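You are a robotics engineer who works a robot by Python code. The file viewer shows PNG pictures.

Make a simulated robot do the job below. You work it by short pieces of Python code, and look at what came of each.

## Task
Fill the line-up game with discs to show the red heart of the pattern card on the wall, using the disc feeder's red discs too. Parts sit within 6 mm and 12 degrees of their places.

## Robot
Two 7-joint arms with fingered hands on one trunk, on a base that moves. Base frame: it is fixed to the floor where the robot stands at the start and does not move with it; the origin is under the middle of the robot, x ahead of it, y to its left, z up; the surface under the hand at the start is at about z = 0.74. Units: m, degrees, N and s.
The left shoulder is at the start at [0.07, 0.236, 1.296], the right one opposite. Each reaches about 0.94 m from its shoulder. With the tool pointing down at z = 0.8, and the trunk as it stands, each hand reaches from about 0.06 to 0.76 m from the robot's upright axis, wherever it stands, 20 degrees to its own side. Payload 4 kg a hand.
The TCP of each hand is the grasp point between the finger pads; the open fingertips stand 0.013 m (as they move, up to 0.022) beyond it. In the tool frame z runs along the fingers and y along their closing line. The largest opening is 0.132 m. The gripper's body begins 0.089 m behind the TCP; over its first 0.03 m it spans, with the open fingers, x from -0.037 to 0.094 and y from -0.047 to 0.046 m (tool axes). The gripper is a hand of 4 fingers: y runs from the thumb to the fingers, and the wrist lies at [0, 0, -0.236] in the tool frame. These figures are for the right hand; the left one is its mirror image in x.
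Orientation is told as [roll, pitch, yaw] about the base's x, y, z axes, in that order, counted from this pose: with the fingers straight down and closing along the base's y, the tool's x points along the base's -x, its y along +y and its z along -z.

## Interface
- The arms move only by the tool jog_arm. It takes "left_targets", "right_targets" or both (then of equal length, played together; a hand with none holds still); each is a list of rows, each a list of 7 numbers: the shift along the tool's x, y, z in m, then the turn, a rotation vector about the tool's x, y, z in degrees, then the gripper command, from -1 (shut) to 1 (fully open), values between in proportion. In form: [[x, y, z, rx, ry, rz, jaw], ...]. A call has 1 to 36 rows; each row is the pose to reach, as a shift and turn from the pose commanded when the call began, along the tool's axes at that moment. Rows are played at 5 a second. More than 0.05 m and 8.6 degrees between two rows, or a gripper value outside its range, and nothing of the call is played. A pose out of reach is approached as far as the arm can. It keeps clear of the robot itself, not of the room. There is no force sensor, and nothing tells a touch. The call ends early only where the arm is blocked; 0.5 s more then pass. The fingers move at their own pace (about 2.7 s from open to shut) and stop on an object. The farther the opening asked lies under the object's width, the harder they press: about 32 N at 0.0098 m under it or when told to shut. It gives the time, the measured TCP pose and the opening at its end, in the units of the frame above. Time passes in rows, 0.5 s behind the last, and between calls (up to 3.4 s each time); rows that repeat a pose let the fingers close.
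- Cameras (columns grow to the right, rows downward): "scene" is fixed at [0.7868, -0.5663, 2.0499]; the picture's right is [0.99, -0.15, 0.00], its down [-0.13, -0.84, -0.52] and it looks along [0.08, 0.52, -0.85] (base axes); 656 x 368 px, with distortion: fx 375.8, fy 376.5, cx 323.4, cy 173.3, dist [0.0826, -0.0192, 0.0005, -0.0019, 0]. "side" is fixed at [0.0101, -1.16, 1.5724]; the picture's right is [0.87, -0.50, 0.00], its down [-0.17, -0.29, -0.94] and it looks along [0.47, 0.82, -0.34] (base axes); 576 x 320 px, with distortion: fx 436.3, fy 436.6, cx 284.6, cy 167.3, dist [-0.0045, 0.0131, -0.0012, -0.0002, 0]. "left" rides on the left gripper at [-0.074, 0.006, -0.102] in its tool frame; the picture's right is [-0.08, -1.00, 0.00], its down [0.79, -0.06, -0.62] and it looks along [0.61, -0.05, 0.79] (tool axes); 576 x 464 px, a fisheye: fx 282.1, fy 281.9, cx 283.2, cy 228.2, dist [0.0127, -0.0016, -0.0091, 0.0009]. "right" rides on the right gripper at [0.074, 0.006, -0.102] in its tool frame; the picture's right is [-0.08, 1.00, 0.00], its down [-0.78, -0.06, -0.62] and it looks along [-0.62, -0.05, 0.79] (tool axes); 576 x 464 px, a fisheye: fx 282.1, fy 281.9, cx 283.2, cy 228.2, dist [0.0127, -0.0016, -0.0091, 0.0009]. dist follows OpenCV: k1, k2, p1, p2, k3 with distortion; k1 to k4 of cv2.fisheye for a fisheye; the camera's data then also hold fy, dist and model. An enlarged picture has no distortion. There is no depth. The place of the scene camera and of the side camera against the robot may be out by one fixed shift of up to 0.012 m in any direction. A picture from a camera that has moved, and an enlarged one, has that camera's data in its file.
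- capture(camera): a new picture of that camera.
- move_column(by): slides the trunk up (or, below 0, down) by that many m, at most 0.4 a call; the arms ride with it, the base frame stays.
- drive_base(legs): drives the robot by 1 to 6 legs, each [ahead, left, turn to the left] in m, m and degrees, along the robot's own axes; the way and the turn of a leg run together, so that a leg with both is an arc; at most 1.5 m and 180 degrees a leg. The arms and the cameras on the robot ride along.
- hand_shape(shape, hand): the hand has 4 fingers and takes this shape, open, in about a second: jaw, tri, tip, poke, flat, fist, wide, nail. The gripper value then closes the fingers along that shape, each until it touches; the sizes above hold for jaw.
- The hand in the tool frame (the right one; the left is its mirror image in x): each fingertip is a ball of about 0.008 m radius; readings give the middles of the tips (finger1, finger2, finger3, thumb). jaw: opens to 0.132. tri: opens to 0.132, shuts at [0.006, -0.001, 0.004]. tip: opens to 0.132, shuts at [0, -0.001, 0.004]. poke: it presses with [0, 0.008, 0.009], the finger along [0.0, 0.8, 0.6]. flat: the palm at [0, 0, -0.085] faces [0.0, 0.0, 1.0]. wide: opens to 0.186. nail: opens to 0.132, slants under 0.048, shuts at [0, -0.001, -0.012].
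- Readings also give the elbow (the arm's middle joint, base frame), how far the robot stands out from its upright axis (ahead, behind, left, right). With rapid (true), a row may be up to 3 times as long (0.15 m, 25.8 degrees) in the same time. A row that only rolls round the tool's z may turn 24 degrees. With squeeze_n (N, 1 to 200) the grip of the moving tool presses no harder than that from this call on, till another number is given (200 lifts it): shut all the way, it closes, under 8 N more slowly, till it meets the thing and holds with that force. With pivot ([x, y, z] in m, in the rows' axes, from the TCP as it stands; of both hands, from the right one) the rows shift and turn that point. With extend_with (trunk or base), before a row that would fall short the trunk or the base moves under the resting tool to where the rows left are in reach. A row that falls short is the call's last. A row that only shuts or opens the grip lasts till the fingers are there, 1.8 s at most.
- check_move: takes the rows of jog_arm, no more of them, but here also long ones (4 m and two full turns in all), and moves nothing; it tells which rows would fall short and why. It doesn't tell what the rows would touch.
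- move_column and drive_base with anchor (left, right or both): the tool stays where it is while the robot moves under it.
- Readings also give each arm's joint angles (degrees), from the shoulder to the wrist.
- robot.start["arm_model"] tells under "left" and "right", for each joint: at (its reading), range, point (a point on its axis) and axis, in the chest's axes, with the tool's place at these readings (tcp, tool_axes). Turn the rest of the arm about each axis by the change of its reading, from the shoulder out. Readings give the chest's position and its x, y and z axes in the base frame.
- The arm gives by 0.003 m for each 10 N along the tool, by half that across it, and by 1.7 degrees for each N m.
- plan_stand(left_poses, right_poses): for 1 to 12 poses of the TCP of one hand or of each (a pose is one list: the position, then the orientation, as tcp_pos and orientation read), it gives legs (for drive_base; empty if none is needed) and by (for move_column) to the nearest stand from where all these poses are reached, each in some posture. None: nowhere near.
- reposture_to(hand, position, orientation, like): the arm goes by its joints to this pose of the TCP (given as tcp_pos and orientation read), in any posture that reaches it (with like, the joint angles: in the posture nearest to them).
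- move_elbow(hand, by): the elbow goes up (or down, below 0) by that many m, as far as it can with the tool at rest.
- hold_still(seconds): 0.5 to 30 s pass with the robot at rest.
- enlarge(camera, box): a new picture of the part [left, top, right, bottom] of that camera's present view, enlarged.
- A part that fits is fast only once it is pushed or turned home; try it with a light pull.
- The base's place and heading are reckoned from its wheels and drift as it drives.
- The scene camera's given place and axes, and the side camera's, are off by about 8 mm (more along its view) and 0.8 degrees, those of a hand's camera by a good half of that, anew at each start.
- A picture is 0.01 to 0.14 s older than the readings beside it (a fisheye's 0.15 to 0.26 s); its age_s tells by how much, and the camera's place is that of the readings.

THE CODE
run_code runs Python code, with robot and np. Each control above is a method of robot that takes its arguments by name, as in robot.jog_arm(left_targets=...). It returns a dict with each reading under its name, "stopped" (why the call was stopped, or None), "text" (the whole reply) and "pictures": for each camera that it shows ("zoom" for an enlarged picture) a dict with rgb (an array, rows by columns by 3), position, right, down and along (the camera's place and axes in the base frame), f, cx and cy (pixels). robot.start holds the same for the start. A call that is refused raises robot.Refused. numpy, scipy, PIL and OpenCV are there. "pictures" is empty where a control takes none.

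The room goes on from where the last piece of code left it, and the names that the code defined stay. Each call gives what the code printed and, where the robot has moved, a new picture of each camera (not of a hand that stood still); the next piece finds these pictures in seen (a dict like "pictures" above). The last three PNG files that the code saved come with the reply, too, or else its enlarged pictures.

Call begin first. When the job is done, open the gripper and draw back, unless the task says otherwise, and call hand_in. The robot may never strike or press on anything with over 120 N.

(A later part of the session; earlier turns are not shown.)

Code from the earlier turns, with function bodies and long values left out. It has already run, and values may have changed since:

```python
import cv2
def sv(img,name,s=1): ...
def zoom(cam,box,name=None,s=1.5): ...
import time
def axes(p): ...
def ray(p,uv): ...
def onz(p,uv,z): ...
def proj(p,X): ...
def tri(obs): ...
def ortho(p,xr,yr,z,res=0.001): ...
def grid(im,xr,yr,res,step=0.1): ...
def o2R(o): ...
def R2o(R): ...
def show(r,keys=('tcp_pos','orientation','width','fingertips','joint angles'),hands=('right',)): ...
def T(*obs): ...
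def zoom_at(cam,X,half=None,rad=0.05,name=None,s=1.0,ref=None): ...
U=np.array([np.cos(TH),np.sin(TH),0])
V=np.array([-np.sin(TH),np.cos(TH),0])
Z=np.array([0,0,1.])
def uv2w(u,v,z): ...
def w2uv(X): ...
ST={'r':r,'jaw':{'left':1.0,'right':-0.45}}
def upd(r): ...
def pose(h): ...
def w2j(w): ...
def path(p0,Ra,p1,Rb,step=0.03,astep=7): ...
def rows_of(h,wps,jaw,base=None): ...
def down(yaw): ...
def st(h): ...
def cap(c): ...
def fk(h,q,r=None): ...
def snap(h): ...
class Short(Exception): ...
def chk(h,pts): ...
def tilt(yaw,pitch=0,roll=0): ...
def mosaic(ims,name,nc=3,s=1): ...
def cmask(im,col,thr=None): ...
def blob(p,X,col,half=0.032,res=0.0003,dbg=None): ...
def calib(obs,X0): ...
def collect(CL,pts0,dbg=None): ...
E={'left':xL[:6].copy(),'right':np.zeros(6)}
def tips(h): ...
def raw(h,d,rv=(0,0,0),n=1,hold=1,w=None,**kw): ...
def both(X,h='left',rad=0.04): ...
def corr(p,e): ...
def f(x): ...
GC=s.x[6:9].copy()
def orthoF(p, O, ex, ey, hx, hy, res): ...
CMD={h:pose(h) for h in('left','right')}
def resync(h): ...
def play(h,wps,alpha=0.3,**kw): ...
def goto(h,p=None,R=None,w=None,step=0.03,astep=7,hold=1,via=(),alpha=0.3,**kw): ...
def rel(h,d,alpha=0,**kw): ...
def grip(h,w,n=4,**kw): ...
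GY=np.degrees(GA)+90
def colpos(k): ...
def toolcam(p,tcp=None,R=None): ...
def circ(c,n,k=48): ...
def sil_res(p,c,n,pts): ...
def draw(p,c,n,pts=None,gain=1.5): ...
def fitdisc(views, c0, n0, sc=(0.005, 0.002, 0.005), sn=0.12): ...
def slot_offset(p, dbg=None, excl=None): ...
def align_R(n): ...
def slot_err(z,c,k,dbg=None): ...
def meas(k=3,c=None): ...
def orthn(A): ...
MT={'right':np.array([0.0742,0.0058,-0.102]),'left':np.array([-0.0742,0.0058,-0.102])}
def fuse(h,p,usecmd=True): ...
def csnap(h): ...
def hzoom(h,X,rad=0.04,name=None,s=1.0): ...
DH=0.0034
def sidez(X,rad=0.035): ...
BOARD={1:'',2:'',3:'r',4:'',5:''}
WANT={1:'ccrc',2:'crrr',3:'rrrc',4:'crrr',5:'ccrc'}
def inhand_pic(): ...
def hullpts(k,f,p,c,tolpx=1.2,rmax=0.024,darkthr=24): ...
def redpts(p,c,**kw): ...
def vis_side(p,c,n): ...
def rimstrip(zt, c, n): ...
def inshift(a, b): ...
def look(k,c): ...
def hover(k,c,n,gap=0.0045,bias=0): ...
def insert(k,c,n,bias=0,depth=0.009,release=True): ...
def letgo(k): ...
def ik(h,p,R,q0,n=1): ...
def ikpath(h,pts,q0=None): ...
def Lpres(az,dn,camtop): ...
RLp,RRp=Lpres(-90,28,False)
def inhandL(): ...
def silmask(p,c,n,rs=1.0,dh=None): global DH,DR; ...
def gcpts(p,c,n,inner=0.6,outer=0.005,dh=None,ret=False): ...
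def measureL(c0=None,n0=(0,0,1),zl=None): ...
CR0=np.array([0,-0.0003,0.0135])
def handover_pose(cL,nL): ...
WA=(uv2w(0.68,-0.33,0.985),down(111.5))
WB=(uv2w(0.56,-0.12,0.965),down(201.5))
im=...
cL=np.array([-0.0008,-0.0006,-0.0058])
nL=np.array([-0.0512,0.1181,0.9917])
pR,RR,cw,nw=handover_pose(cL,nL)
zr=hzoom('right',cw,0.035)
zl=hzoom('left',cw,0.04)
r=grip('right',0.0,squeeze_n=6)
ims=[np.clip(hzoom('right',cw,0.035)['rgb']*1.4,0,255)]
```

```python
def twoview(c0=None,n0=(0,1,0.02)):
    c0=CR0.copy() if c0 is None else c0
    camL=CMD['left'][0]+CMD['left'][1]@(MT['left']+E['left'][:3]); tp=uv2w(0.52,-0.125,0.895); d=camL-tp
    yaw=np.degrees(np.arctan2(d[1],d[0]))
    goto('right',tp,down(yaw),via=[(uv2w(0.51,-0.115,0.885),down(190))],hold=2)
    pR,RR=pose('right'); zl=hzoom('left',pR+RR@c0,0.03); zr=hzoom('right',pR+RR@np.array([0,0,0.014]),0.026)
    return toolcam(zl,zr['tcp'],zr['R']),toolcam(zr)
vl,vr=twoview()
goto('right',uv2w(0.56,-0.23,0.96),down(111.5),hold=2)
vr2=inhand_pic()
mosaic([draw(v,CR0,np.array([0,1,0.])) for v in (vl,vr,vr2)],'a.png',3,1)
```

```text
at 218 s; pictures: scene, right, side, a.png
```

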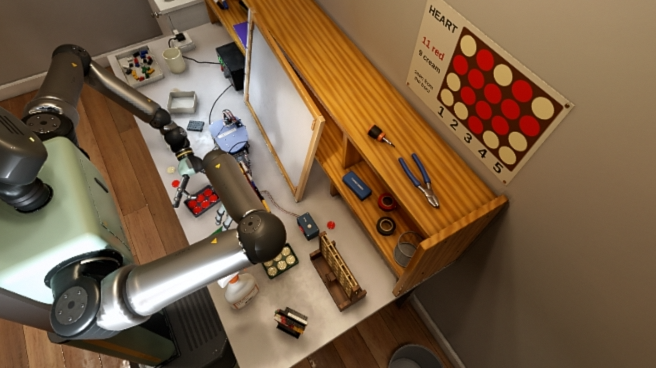

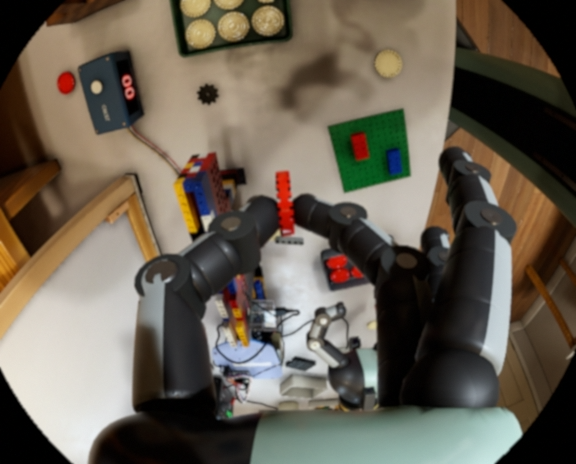

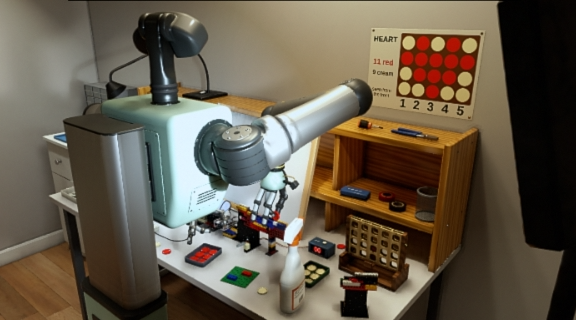

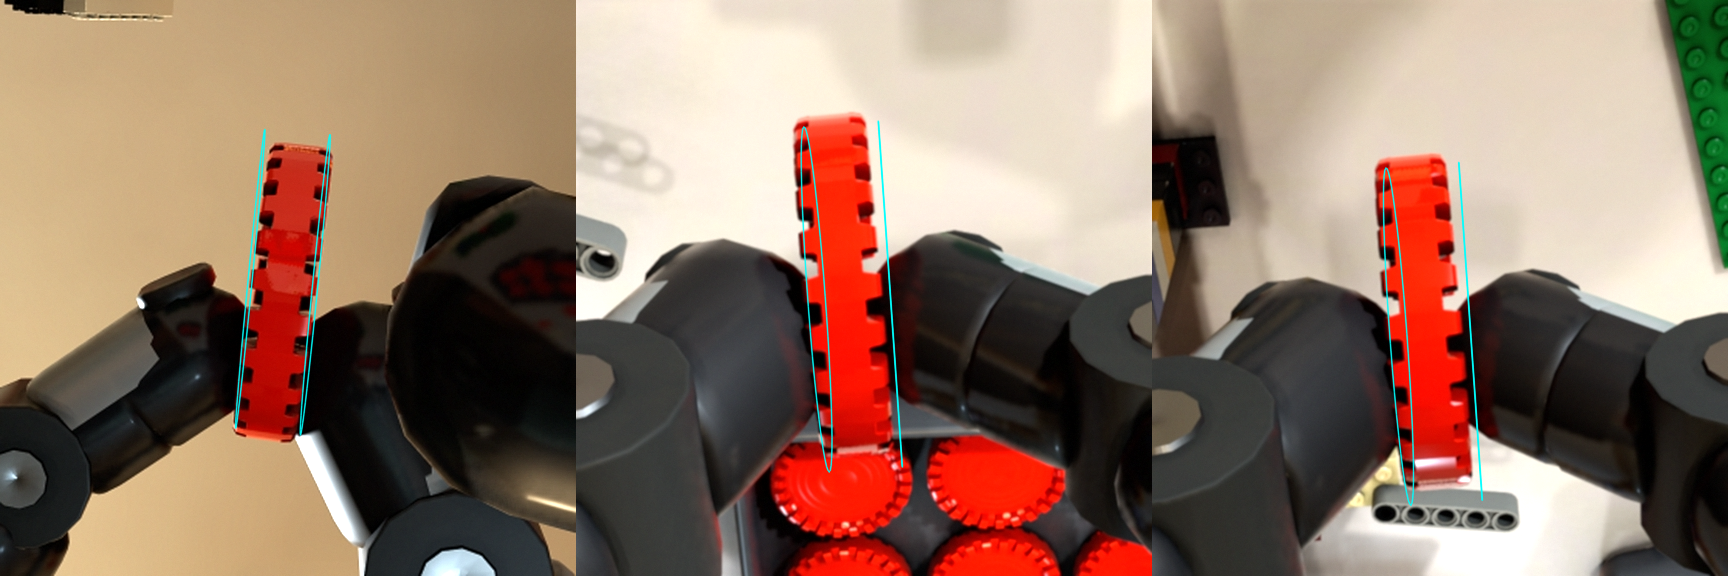

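```python
DR=0.0158
def fit2(vl,vr,c0=None,n0=(0,1,0.01)):
    c0=CR0.copy() if c0 is None else c0; c,n=c0,np.array(n0,float); sh=np.zeros((2,3))
    for it in range(2):
        pl=gcpts(vl,c+sh[0],n,inner=0.7,outer=0.004 if it==0 else 0.002,dh=0.001); pr=gcpts(vr,c,n,inner=0.7,outer=0.004 if it==0 else 0.002,dh=0.001)
        fs=fitdisc([(vl,pl,0.0012),(vr,pr,1e-5)],c0,n0,sc=(0.002,0.0015,0.002),sn=0.08); c,n,sh=fs[0][1:4]
    print('R disc',c,n,'cost %.1f'%fs[0][0],'Lshift',np.round(sh[0]*1000,1),'res',[round(float(np.median(np.abs(sil_res(v,c+s,n,p))))*1000,2) for v,p,s in((vl,pl,sh[0]),(vr,pr,sh[1]))])
    return c,n,[draw(vl,c+sh[0],n,pl,1.2),draw(vr,c,n,pr,1.2)]
cH,nH,ims=fit2(vl,vr2); mosaic(ims,'a.png',2,1)
goto('right',colpos(3)+Z*0.06,down(GY),via=[WA])
ok=insert(3,cH,nH,release=False); print(ok)
```

```text
R disc [ 0.     -0.0011  0.016 ] [0.0211 0.9995 0.0232] cost 30.7 Lshift [ 1.9  0.7 -4. ] res [0.08, 0.1]
  hover [ 0.7 -0.4 10.3]  hover [ 0.3 -0.5  7.5]  hover [ 0.  -0.1  4.1]
  depth 0.0 err [-0.1 -0.1  0.1] lag 0.1 shift [0.   0.   0.93]
  depth 0.004 err [ 0.   0.1 -4.7] lag -0.7 shift [0.   0.   0.95]
  depth 0.009 err [-0.2  0.5 -9. ] lag 0.1 shift [0.   0.   0.95]
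True
at 227 s; pictures: scene, right, side, a.png, ins.png
```

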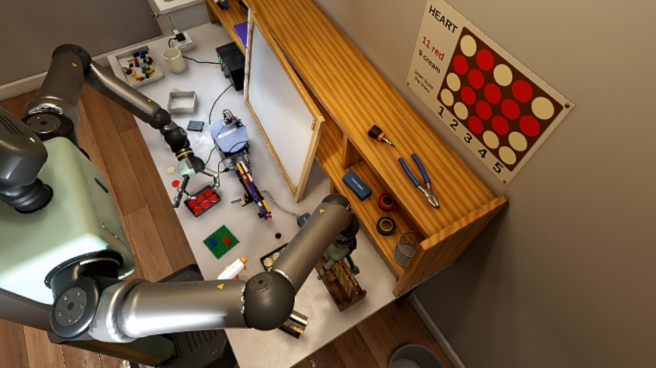

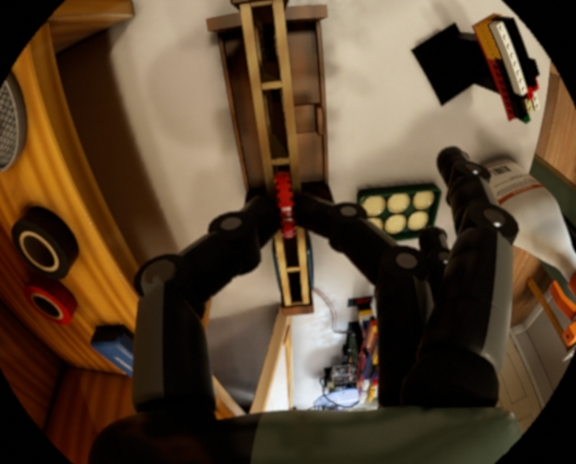

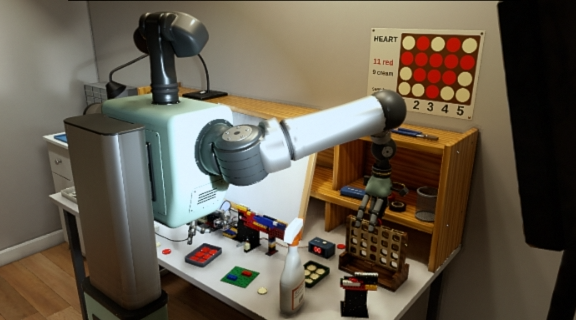

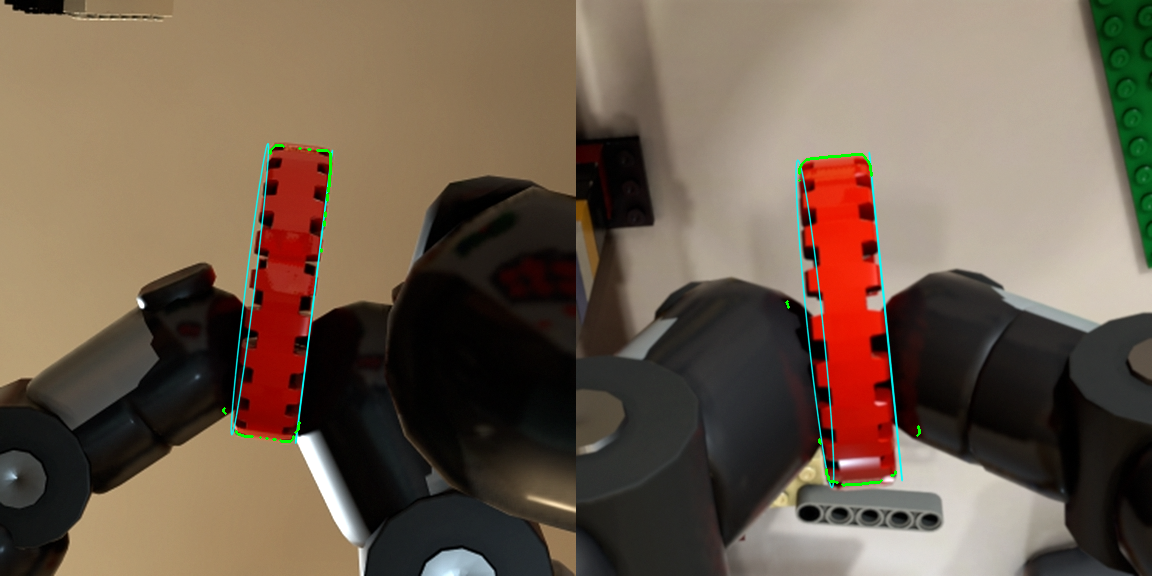

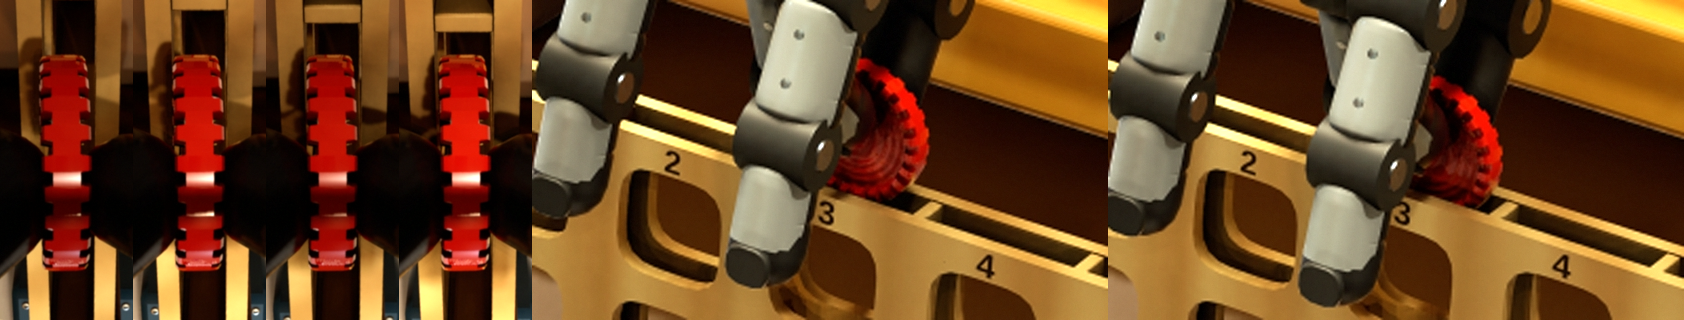

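```python
rel('right',-Z*0.003,step=0.002); letgo(3); BOARD[3]+='r'
sv(sidez(GC-Z*0.07,0.1),'a.png',1.0)
# better edge-on outline: drop what lies beside the rim band
def edgepts(p,c,n,outer,clip):
    _,k=gcpts(p,c,n,inner=0.7,outer=outer,dh=0.001,ret=True)
    f=cv2.GaussianBlur(np.asarray(p['rgb']).astype(np.float32),(0,0),0.8); sc=p['f']/np.linalg.norm(c-p['position'])
    core=np.median(f[silmask(p,c,n,0.7,0.001)].max(1)); k&=f.max(2)>0.5*core
    k&=silmask(p,c,n,1.25,DH+clip)
    return hullpts(k,f,p,c,rmax=0.03,tolpx=1.5)
def fit2(vl,vr,c0=None,n0=(0,1,0.01)):
    global DR
    DR=0.0155
    c0=np.array([0.0005,-0.0005,0.013]) if c0 is None else c0; c,n=c0,np.array(n0,float); sh=np.zeros((2,3))
    for it in range(3):
        o,cl=[(0.004,0.003),(0.0025,0.001),(0.002,0.0007)][it]
        pl=edgepts(vl,c+sh[0],n,o,cl); pr=edgepts(vr,c,n,o,cl)
        fs=fitdisc([(vl,pl,0.0012),(vr,pr,1e-5)],c0,n0,sc=(0.0015,0.0015,0.0015),sn=0.08); c,n,sh=fs[0][1:4]
    print('R disc',c,n,'cost %.1f'%fs[0][0],'Lshift',np.round(sh[0]*1000,1),'res',[round(float(np.median(np.abs(sil_res(v,c+s,n,p))))*1000,2) for v,p,s in((vl,pl,sh[0]),(vr,pr,sh[1]))])
    ims=[draw(vl,c+sh[0],n,pl,1.2),draw(vr,c,n,pr,1.2)]; DR=0.0158
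    return c,n,ims
t0=time.time(); _,_,ims=fit2(vl,vr2); print(time.time()-t0); mosaic(ims,'b.png',2,1)
goto('left',uv2w(0.45,0.17,0.85),down(111.5),w=0.044,hold=2)
c=csnap('left'); DZ=0.7435
for col,X in (('r',[0.3107,0.2873,DZ]),('c',[0.289,0.3558,DZ])): b_=blob(c,X,col); print(b_, None if b_ is None else w2uv(b_['X']))
```

```text
R disc [ 0.001  -0.0011  0.0144] [0.004  0.9999 0.0101] cost 30.9 Lshift [ 0.1  0.6 -2.4] res [0.13, 0.12]
5.564077138900757
{'X': array([0.309 , 0.287 , 0.7435]), 'dmin': 0.031799999999999995, 'dmax': 0.033299999999999996, 'sol': np.float64(1.0055432969162048), 'edge': np.False_} [0.3927 0.1538 0.7435]
{'X': array([0.2875, 0.3552, 0.7435]), 'dmin': 0.0327, 'dmax': 0.0336, 'sol': np.float64(1.0042124730298982), 'edge': np.False_} [0.3977 0.2251 0.7435]
at 233 s; pictures: scene, right, left, side, a.png, b.png
```

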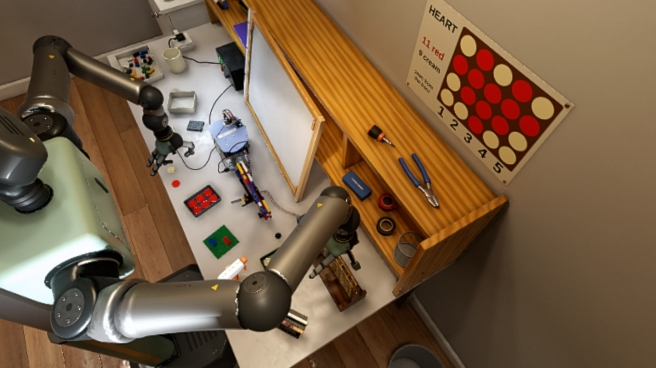

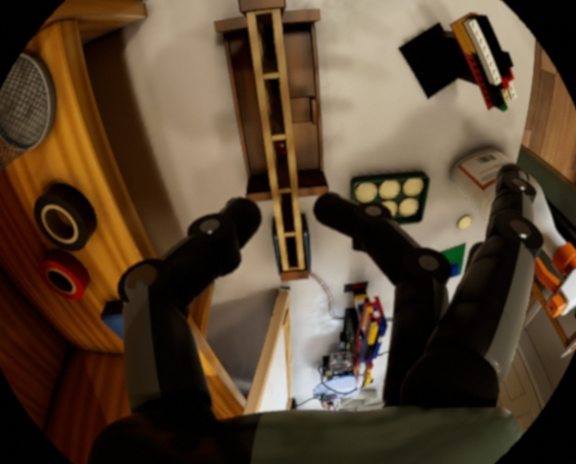

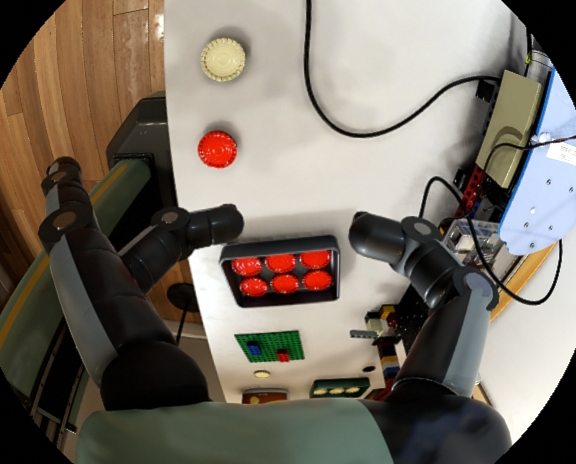

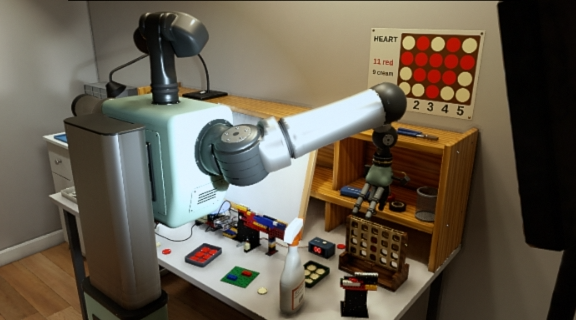

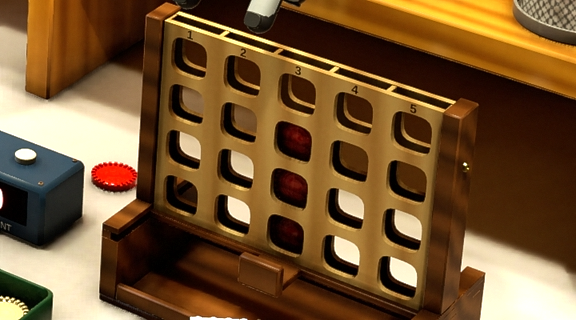

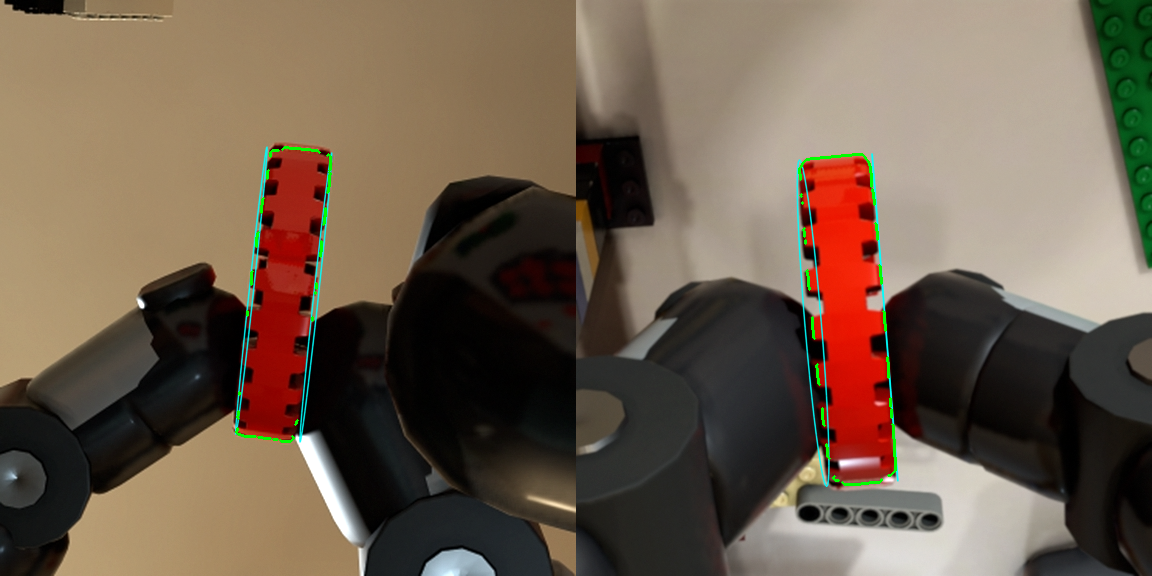

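```python
DH=0.0032
def locate(h,X,col,tries=2):
    c=csnap(h); X=np.array(X,float)
    for i in range(tries):
        b_=blob(c,X,col)
        if b_ is None: raise Exception('no blob')
        X=b_['X']
    print('  disc at',w2uv(X),'d %.4f %.4f sol %.2f'%(b_['dmin'],b_['dmax'],b_['sol']))
    if b_['dmin']<0.029 or b_['dmax']>0.039: raise Exception('bad blob')
    return X
def pickL(X,col,yaw,zt=0.7376,w=0.044,loc=True,h='left'):
    X=np.array(X,float); R=down(yaw); off=R@np.array([0,0.0005,0])
    goto(h,np.r_[X[:2],zt+0.05],R,w=w,hold=2)
    if loc: X=locate(h,X,col)
    goto(h,np.r_[X[:2],zt+0.018]+off,R,step=0.012,hold=2)
    if loc: X=(X+2*locate(h,X,col))/3
    goto(h,np.r_[X[:2],zt]+off,R,step=0.005,hold=1,alpha=0)
    im=hzoom(h,X,0.04)['rgb']
    r=grip(h,0.018,n=3,squeeze_n=5); w1=r[h+'_width']; z1_=r[h+'_tcp_pos'][2]
    r=rel(h,Z*0.032,step=0.008); print('  width',w1,r[h+'_width'],'z',z1_)
    return im
MP=uv2w(0.45,0.18,0.82)
def toMP(): 
    global DR
    goto('left',MP,down(111.5),step=0.025,astep=6,hold=2); DR=0.0159
    out=measureL(c0=np.array([-0.0005,-0.0005,-0.0055])); DR=0.0158; return out
im0=pickL([0.2875,0.3552,DZ],'c',111.5)
cL,nL,im=toMP(); mosaic([im0,im],'a.png',2,1.1)
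```

```text
disc at [0.3981 0.2243 0.7435] d 0.0327 0.0336 sol 1.00
  disc at [0.3984 0.2253 0.7435] d 0.0327 0.0339 sol 1.00
  width 0.0288 0.0275 z 0.7367
L disc [ 0.0009 -0.0009 -0.0015] [-0.0324  0.129   0.9911] cost 8.5 med res 0.05 320
at 241 s; pictures: scene, left, side, a.png
```

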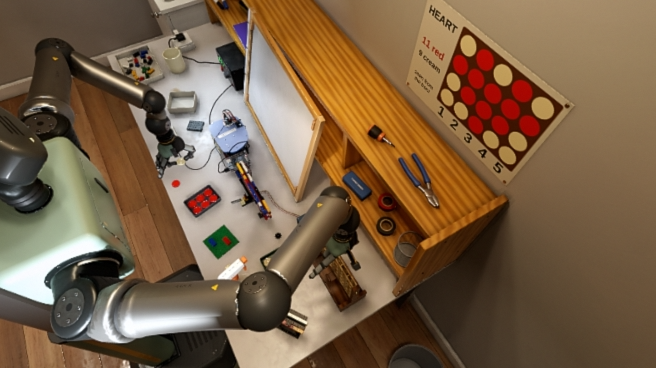

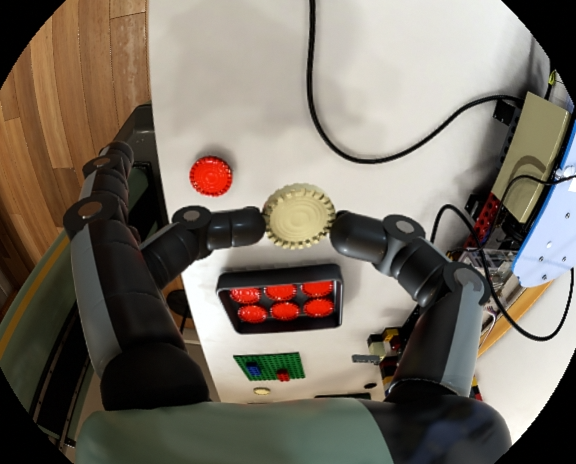

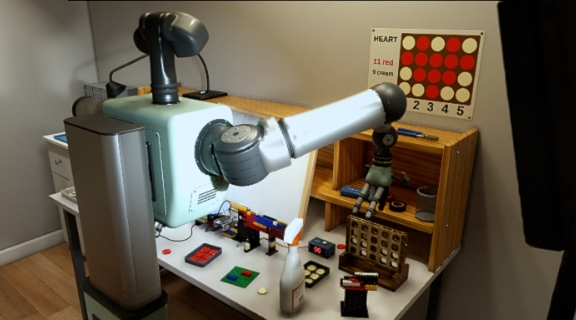

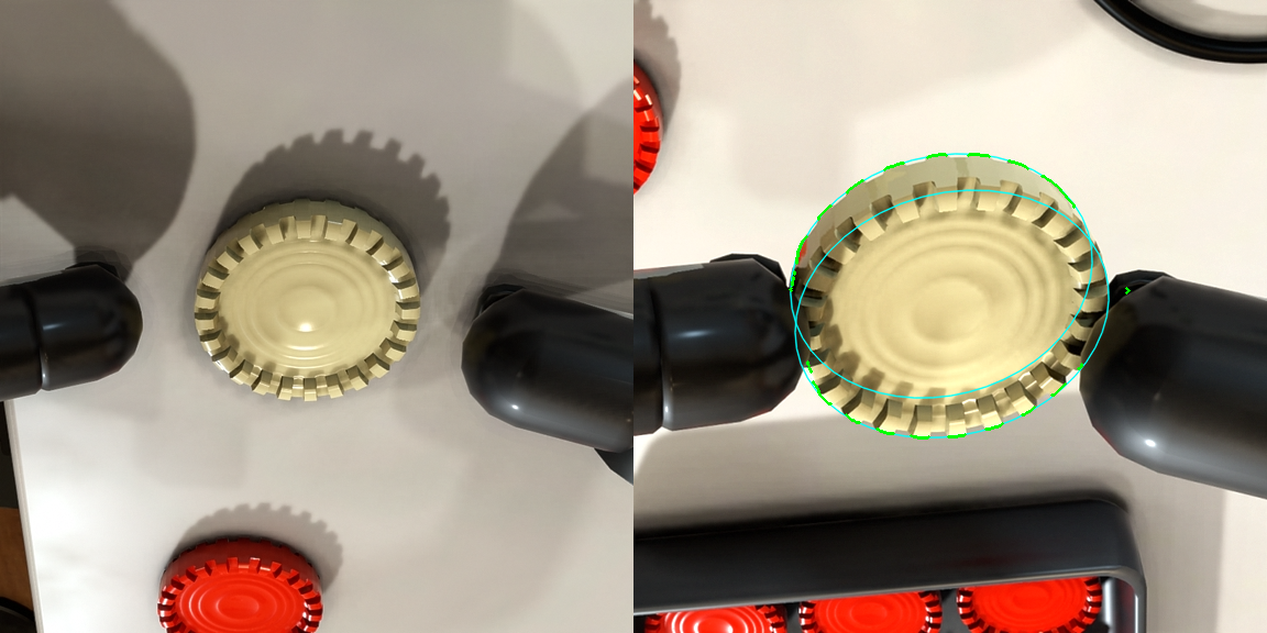

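```python
def toMP(move=True): 
    global DR
    if move: goto('left',MP,down(111.5),step=0.025,astep=6,hold=2)
    DR=0.01525; out=measureL(c0=np.array([-0.0005,-0.0005,-0.0055])); DR=0.0155; return out
cL,nL,im=toMP(False)
HP=uv2w(0.48,-0.10,0.84)
def approach(cL,nL):
    goto('left',HP,RLp,via=[(uv2w(0.48,0.07,0.85),down(111.5))],step=0.025,astep=5,hold=2)
    pR,RR,cw,nw=handover_pose(cL,nL)
    via=[WA,WB] if w2uv(CMD['right'][0])[1]<-0.3 else [WB]
    goto('right',pR-RR[:,2]*0.04,RR,w=0.022,via=via+[(pR-RR[:,2]*0.07,RR)],step=0.035,astep=8)
    goto('right',pR-RR[:,2]*0.014,RR,step=0.008,hold=1)
    return pR,RR,cw,nw
pR,RR,cw,nw=approach(cL,nL)
zr=hzoom('right',cw,0.035); zl=hzoom('left',cw,0.04)
mosaic([draw(zr,cw,nw,gain=1.1),draw(zl,cw,nw,gain=1.1)],'a.png',2,1.1)
```

```text
L disc [-0.0016 -0.0004 -0.005 ] [-0.0321  0.1306  0.9909] cost 14.0 med res 0.05 302
at 252 s; pictures: scene, right, left, side, a.png
```

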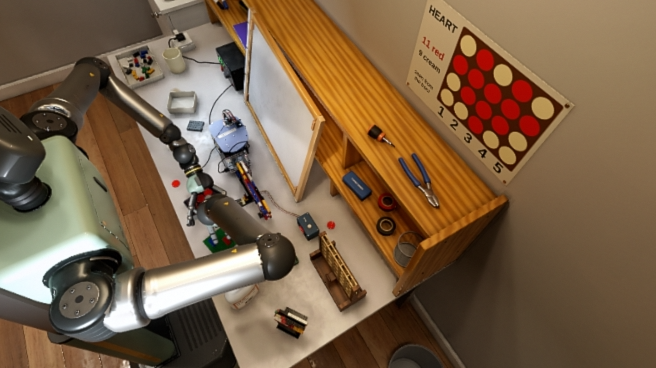

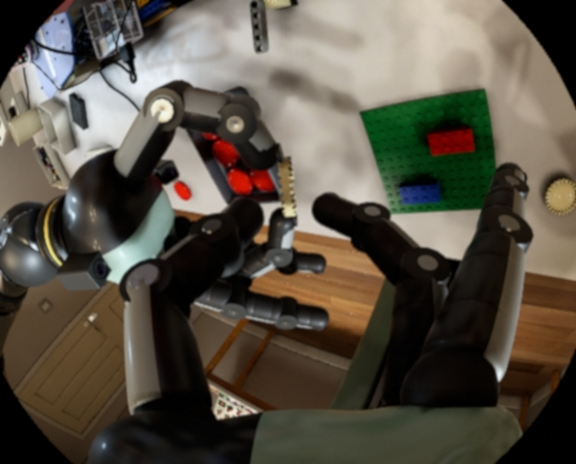

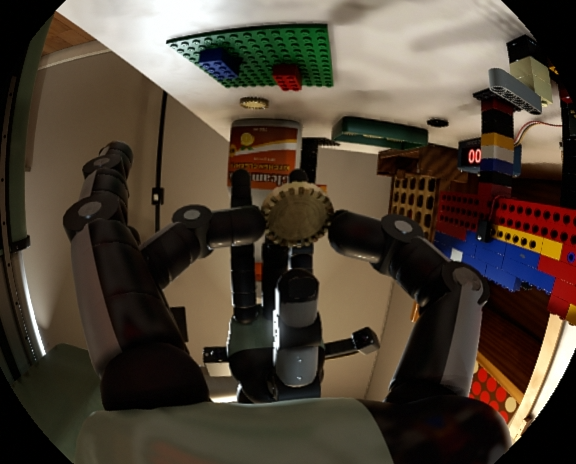

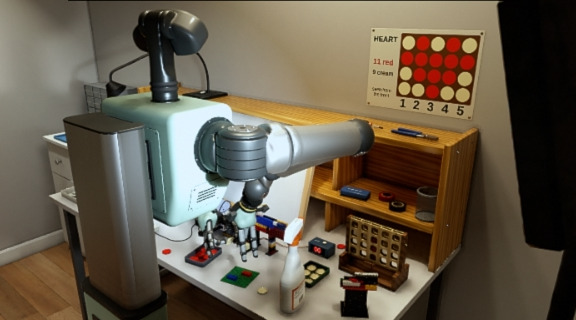

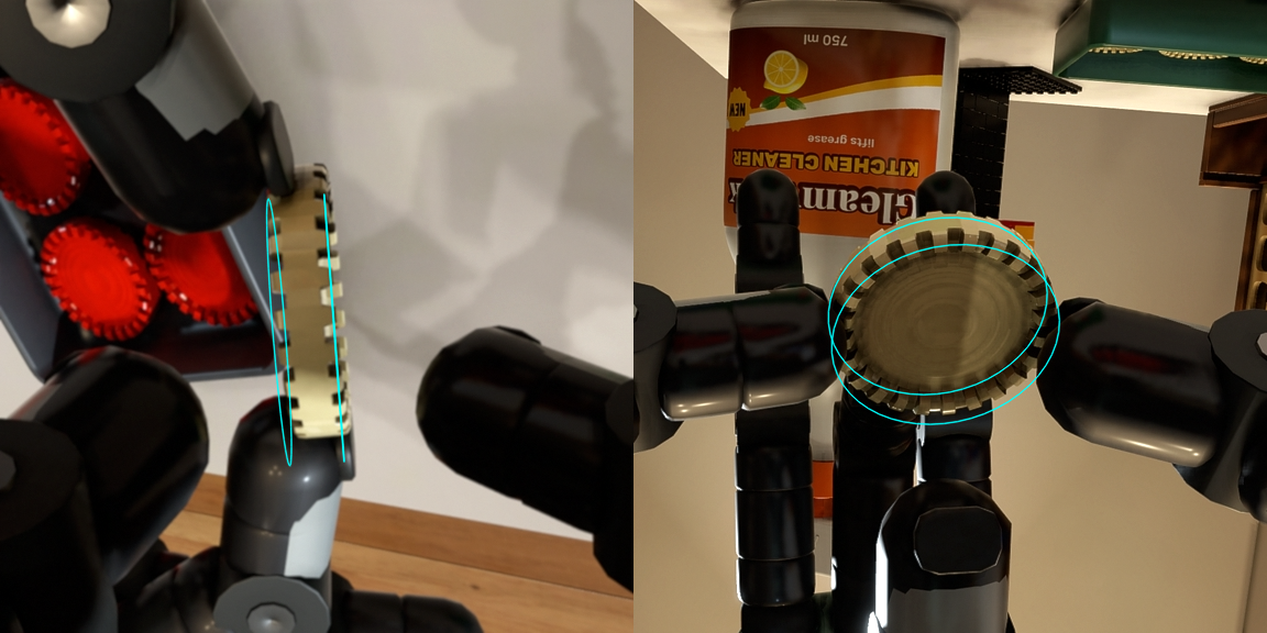

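```python
def take(pR,RR,cw,nw,dx=0.0,dz=0.0,dy=0.0):
    goto('right',pR+RR@np.array([dx,dy,dz]),RR,step=0.004,hold=1,alpha=0)
    im=draw(hzoom('right',cw,0.035),cw,nw,gain=1.1)
    r=grip('right',0.0,squeeze_n=6); print('  R width',r['right_width'],'L',r['left_width'])
    if not 0.0018<r['right_width']<0.007: sv(im,'a.png'); raise Exception('bad take')
    grip('left',0.046,n=3); rel('left',-CMD['left'][1][:,2]*0.05,step=0.012)
    return im
im0=take(pR,RR,cw,nw,dx=0.0015,dz=0.002)
def twoview(col):
    c0=CR0.copy()
    camL=CMD['left'][0]+CMD['left'][1]@(MT['left']+E['left'][:3]); tp=uv2w(0.52,-0.145,0.895); d=camL-tp
    yaw=np.degrees(np.arctan2(d[1],d[0]))
    goto('right',tp,down(yaw),via=[(uv2w(0.51,-0.135,0.885),down(190))],hold=2,astep=8)
    pR,RR=pose('right'); zl=hzoom('left',pR+RR@c0,0.03); zr=hzoom('right',pR+RR@np.array([0,0,0.014]),0.026)
    vl=toolcam(zl,zr['tcp'],zr['R']); vr=toolcam(zr)
    goto('right',uv2w(0.54,-0.23,0.96),down(111.5),hold=2)
    return vl,vr,inhand_pic()
vl,vr,vr2=twoview('c')
cH,nH,ims=fit2(vl,vr2); mosaic([im0]+ims+[vr['rgb']],'a.png',4,0.8)
```

```text
R width 0.0035 L 0.0241
R disc [ 0.002  -0.0001  0.0119] [-0.0069  0.9989  0.0463] cost 15.3 Lshift [ 2.1  0.1 -1. ] res [0.09, 0.08]
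at 264 s; pictures: scene, right, left, side, a.png
```

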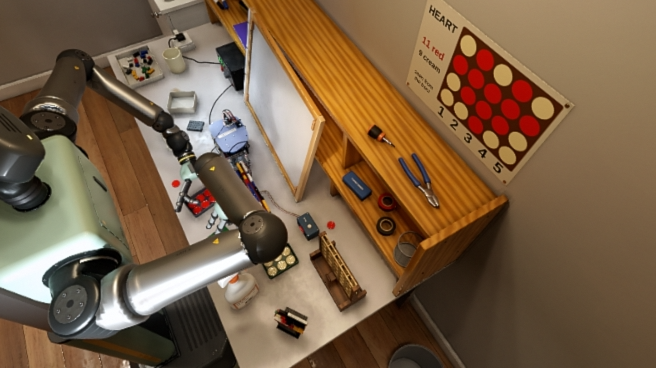

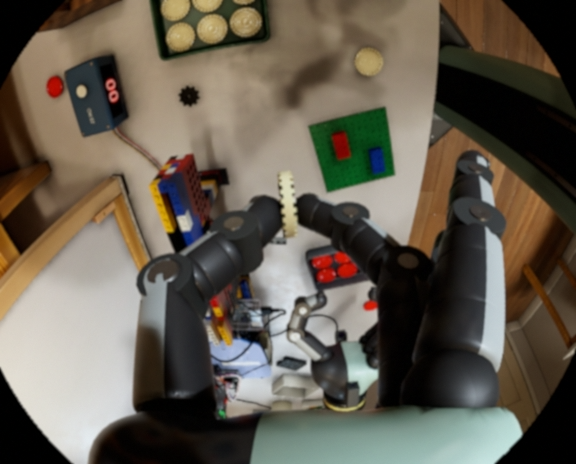

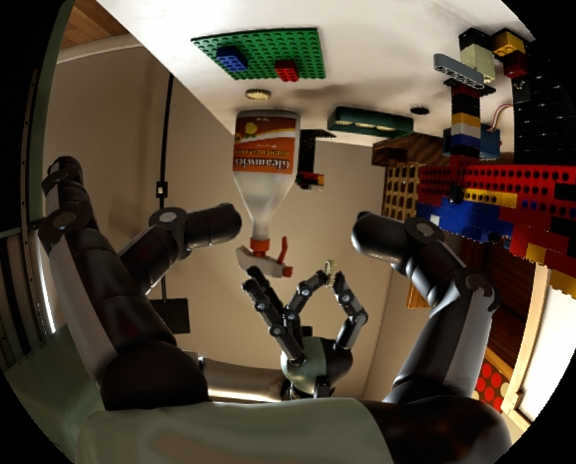

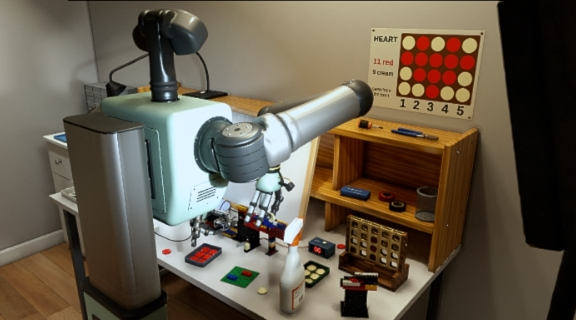

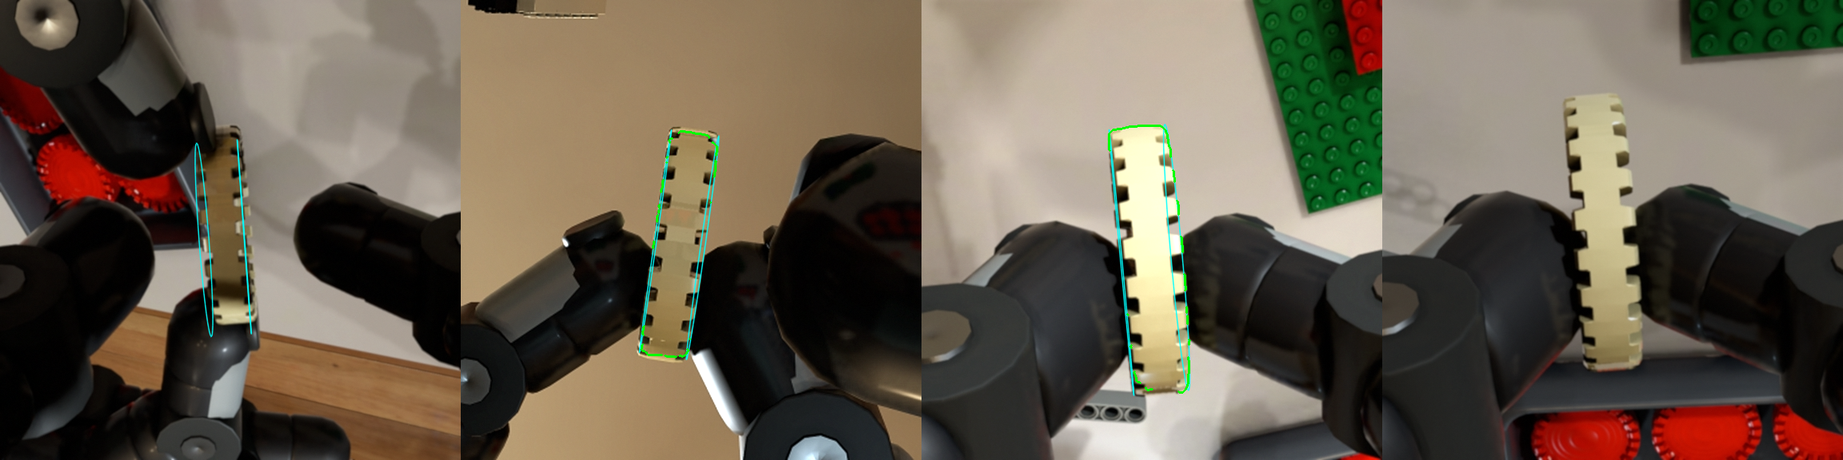

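```python
def place(k,col,c,n,release=True):
    assert WANT[k][len(BOARD[k])]==col,(k,col,BOARD)
    goto('right',colpos(k)+Z*0.06,down(GY),via=[WA],step=0.035)
    ok=insert(k,c,n,release=release)
    if ok and release: BOARD[k]+=col
    print(ok,BOARD); return ok
ok=place(2,'c',cH,nH,release=False)
```

```text
hover [ 0.8 -0.4 10.5]  hover [ 0.6 -0.   7.8]  hover [-0.  -0.2  5. ]
  depth 0.0 err [-0.7 -0.1  0.4] lag 0.4 shift [0.   0.   0.99]
  depth 0.004 err [ 0.7 -0.1 -3.6] lag 0.4 shift [0.   0.   0.97]
  depth 0.009 err [-0.2 -0.5 -7.9] lag 1.1 shift [0.   0.   0.97]
True {1: '', 2: '', 3: 'rrr', 4: '', 5: ''}
at 275 s; pictures: scene, right, side, ins.png
```

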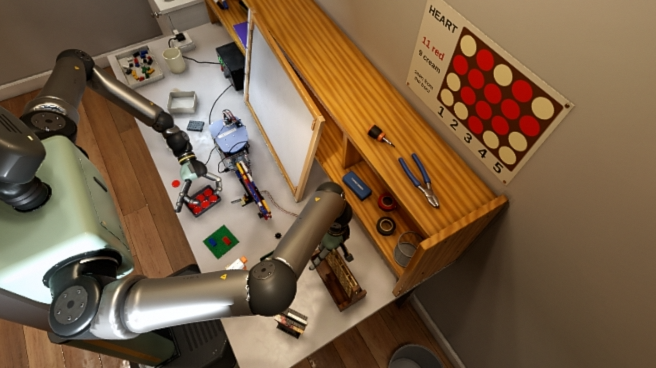

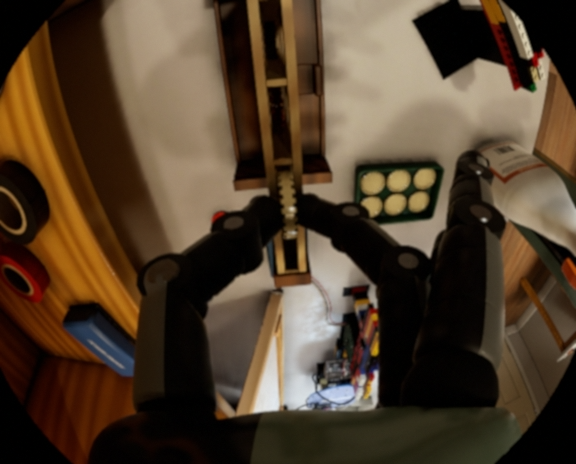

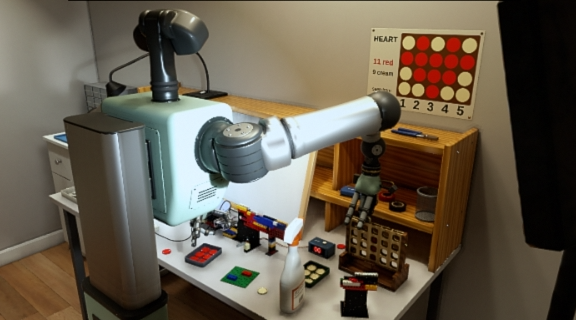

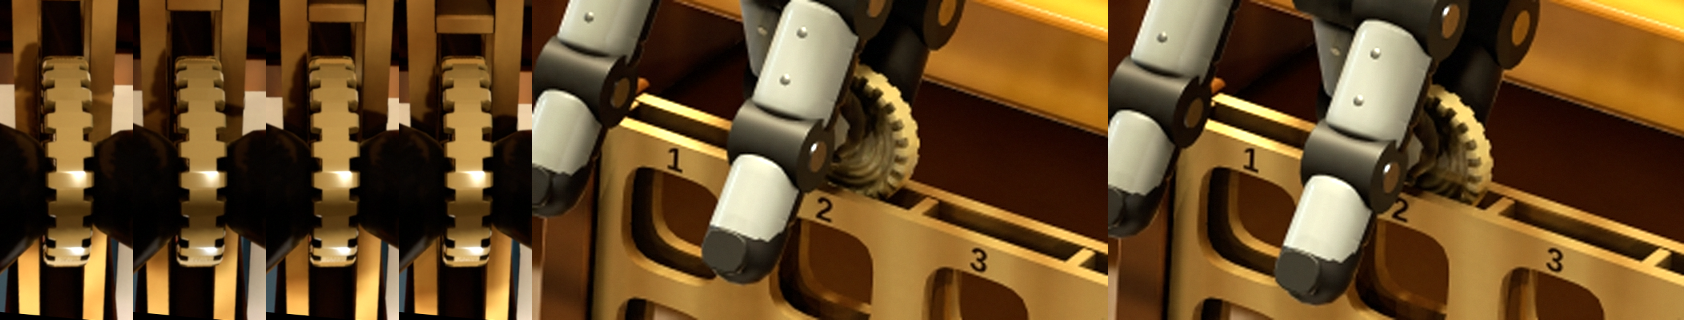

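```python
letgo(2); BOARD[2]+='c'
def handover(cL,nL,col,pre=[]):
    if abs(cL[2]+0.0055)>0.004 or nL[2]<0.9 or np.hypot(cL[0],cL[1])>0.006: raise Exception('odd pose in left hand')
    pR,RR,cw,nw=approach(cL,nL)
    im0=take(pR,RR,cw,nw,dx=0.001,dz=0.001)
    vl,vr,vr2=twoview(col)
    c,n,ims=fit2(vl,vr2); mosaic(list(pre)+[im0]+ims,'a.png',len(pre)+3,0.6)
    if n[1]<0.985 or abs(c[1])>0.003 or abs(c[2]-0.013)>0.004: raise Exception('odd pose in right hand')
    return c,n
def Lhome(): goto('left',uv2w(0.46,0.12,0.86),down(111.5),w=0.044)
Lhome()
im0=pickL([0.309,0.287,DZ],'r',111.5)
cL,nL,im=toMP()
cH,nH=handover(cL,nL,'r',[im0,im])
ok=place(2,'r',cH,nH)
```

```text
disc at [0.3938 0.1529 0.7435] d 0.0318 0.0330 sol 1.00
  disc at [0.3934 0.154  0.7435] d 0.0318 0.0336 sol 1.00
  width 0.027 0.0266 z 0.7381
L disc [-0.0009 -0.0005 -0.0053] [-0.024   0.0832  0.9962] cost 10.0 med res 0.04 319
  R width 0.0021 L 0.026
R disc [-0.0005 -0.0008  0.016 ] [0.0064 0.999  0.0442] cost 17.2 Lshift [-0.2  2.2 -2.4] res [0.06, 0.16]
  hover [ 0.9  0.1 10.5]  hover [ 0.7 -0.3  7.2]  hover [-0.2  0.3  4.6]
  depth 0.0 err [ 0.4 -0.2  0.1] lag 0.1 shift [0.   0.   0.98]
  depth 0.004 err [-0.3  0.9 -4.2] lag -0.2 shift [0.   0.   0.96]
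  depth 0.009 err [-0.6 -0.3 -8.8] lag 0.2 shift [0.   0.   0.93]
True {1: '', 2: 'cr', 3: 'rrr', 4: '', 5: ''}
at 322 s; pictures: scene, right, left, side, a.png
```

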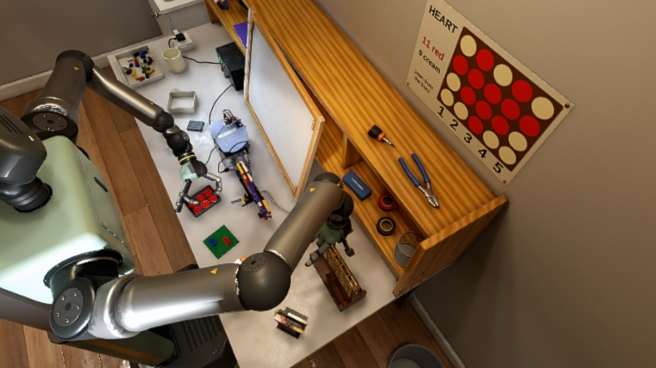

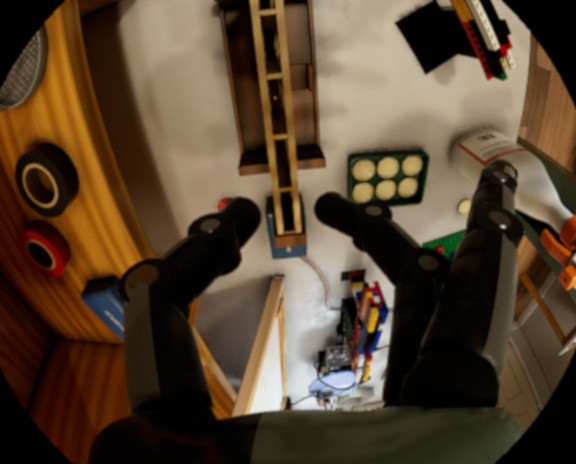

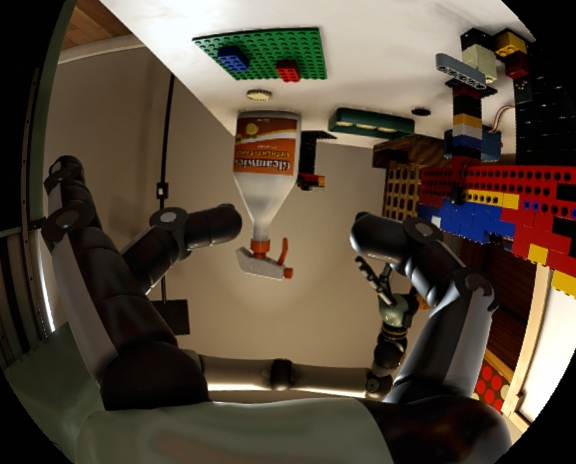

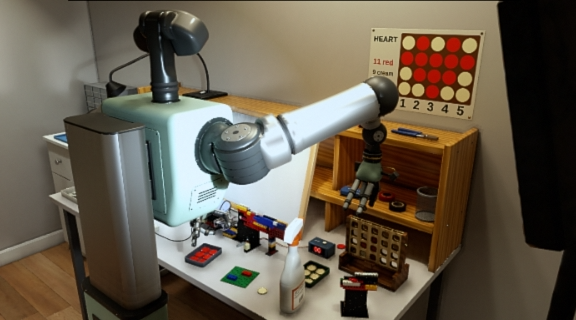

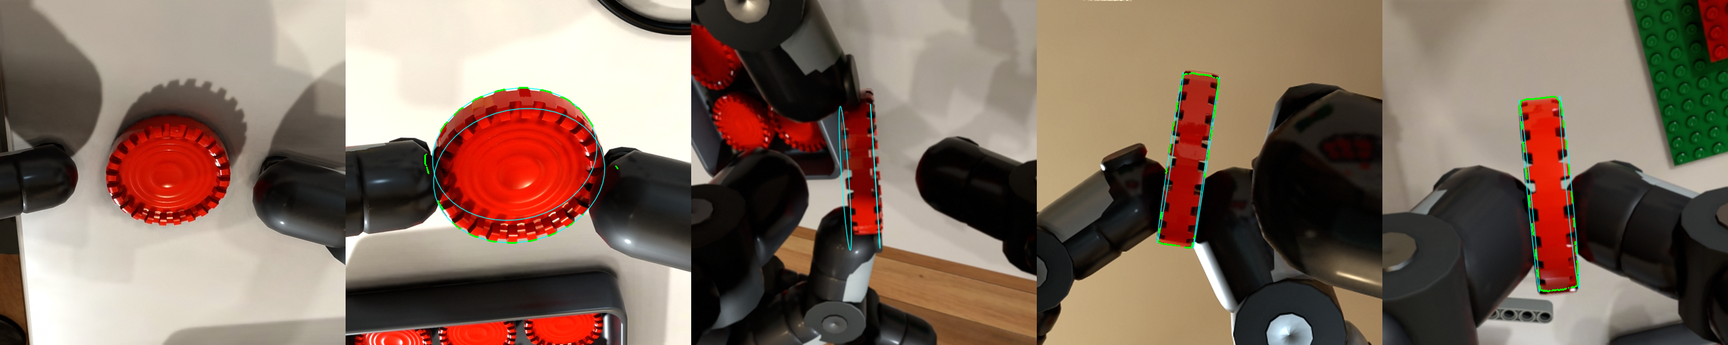

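```python
def board(name='board.png'): sv(sidez(GC-Z*0.07,0.1),name)
board()
Lhome()
goto('left',uv2w(0.45,0.42,0.87),down(111.5),hold=2); st('left')
c=csnap('left'); 
def topview(c,u,v,hu,hv,z=0.746,res=0.0003,step=0.02):
    im=orthoF(c,uv2w(u,v,z),-V,U,hv,hu,res).copy()
    for a in np.arange(np.ceil((u-hu)/step)*step,u+hu,step):
        r=int((u+hu-a)/res); cv2.line(im,(0,r),(im.shape[1],r),(0,255,255),1); cv2.putText(im,'%.2f'%a,(2,r-2),0,0.4,(0,0,255),1)
    for a in np.arange(np.ceil((v-hv)/step)*step,v+hv,step):
        r=int((v+hv-a)/res); cv2.line(im,(r,0),(r,im.shape[0]),(0,255,255),1); cv2.putText(im,'%.2f'%a,(r+2,12),0,0.4,(0,0,255),1)
    return im
sv(topview(c,0.44,0.45,0.1,0.12),'a.png')
```

```text
left t 327.8 pos [0.2639, 0.5561, 0.8697] uv [0.4493 0.4207 0.8697] ori [-0.1, -0.1, 111.6] w 0.0426 q [71.5, 100.7, -92.3, 101.0, -69.0, -0.7, -90.1] elb [0.1829 0.3901 1.285 ]
at 328 s; pictures: scene, left, side, board.png, a.png
```

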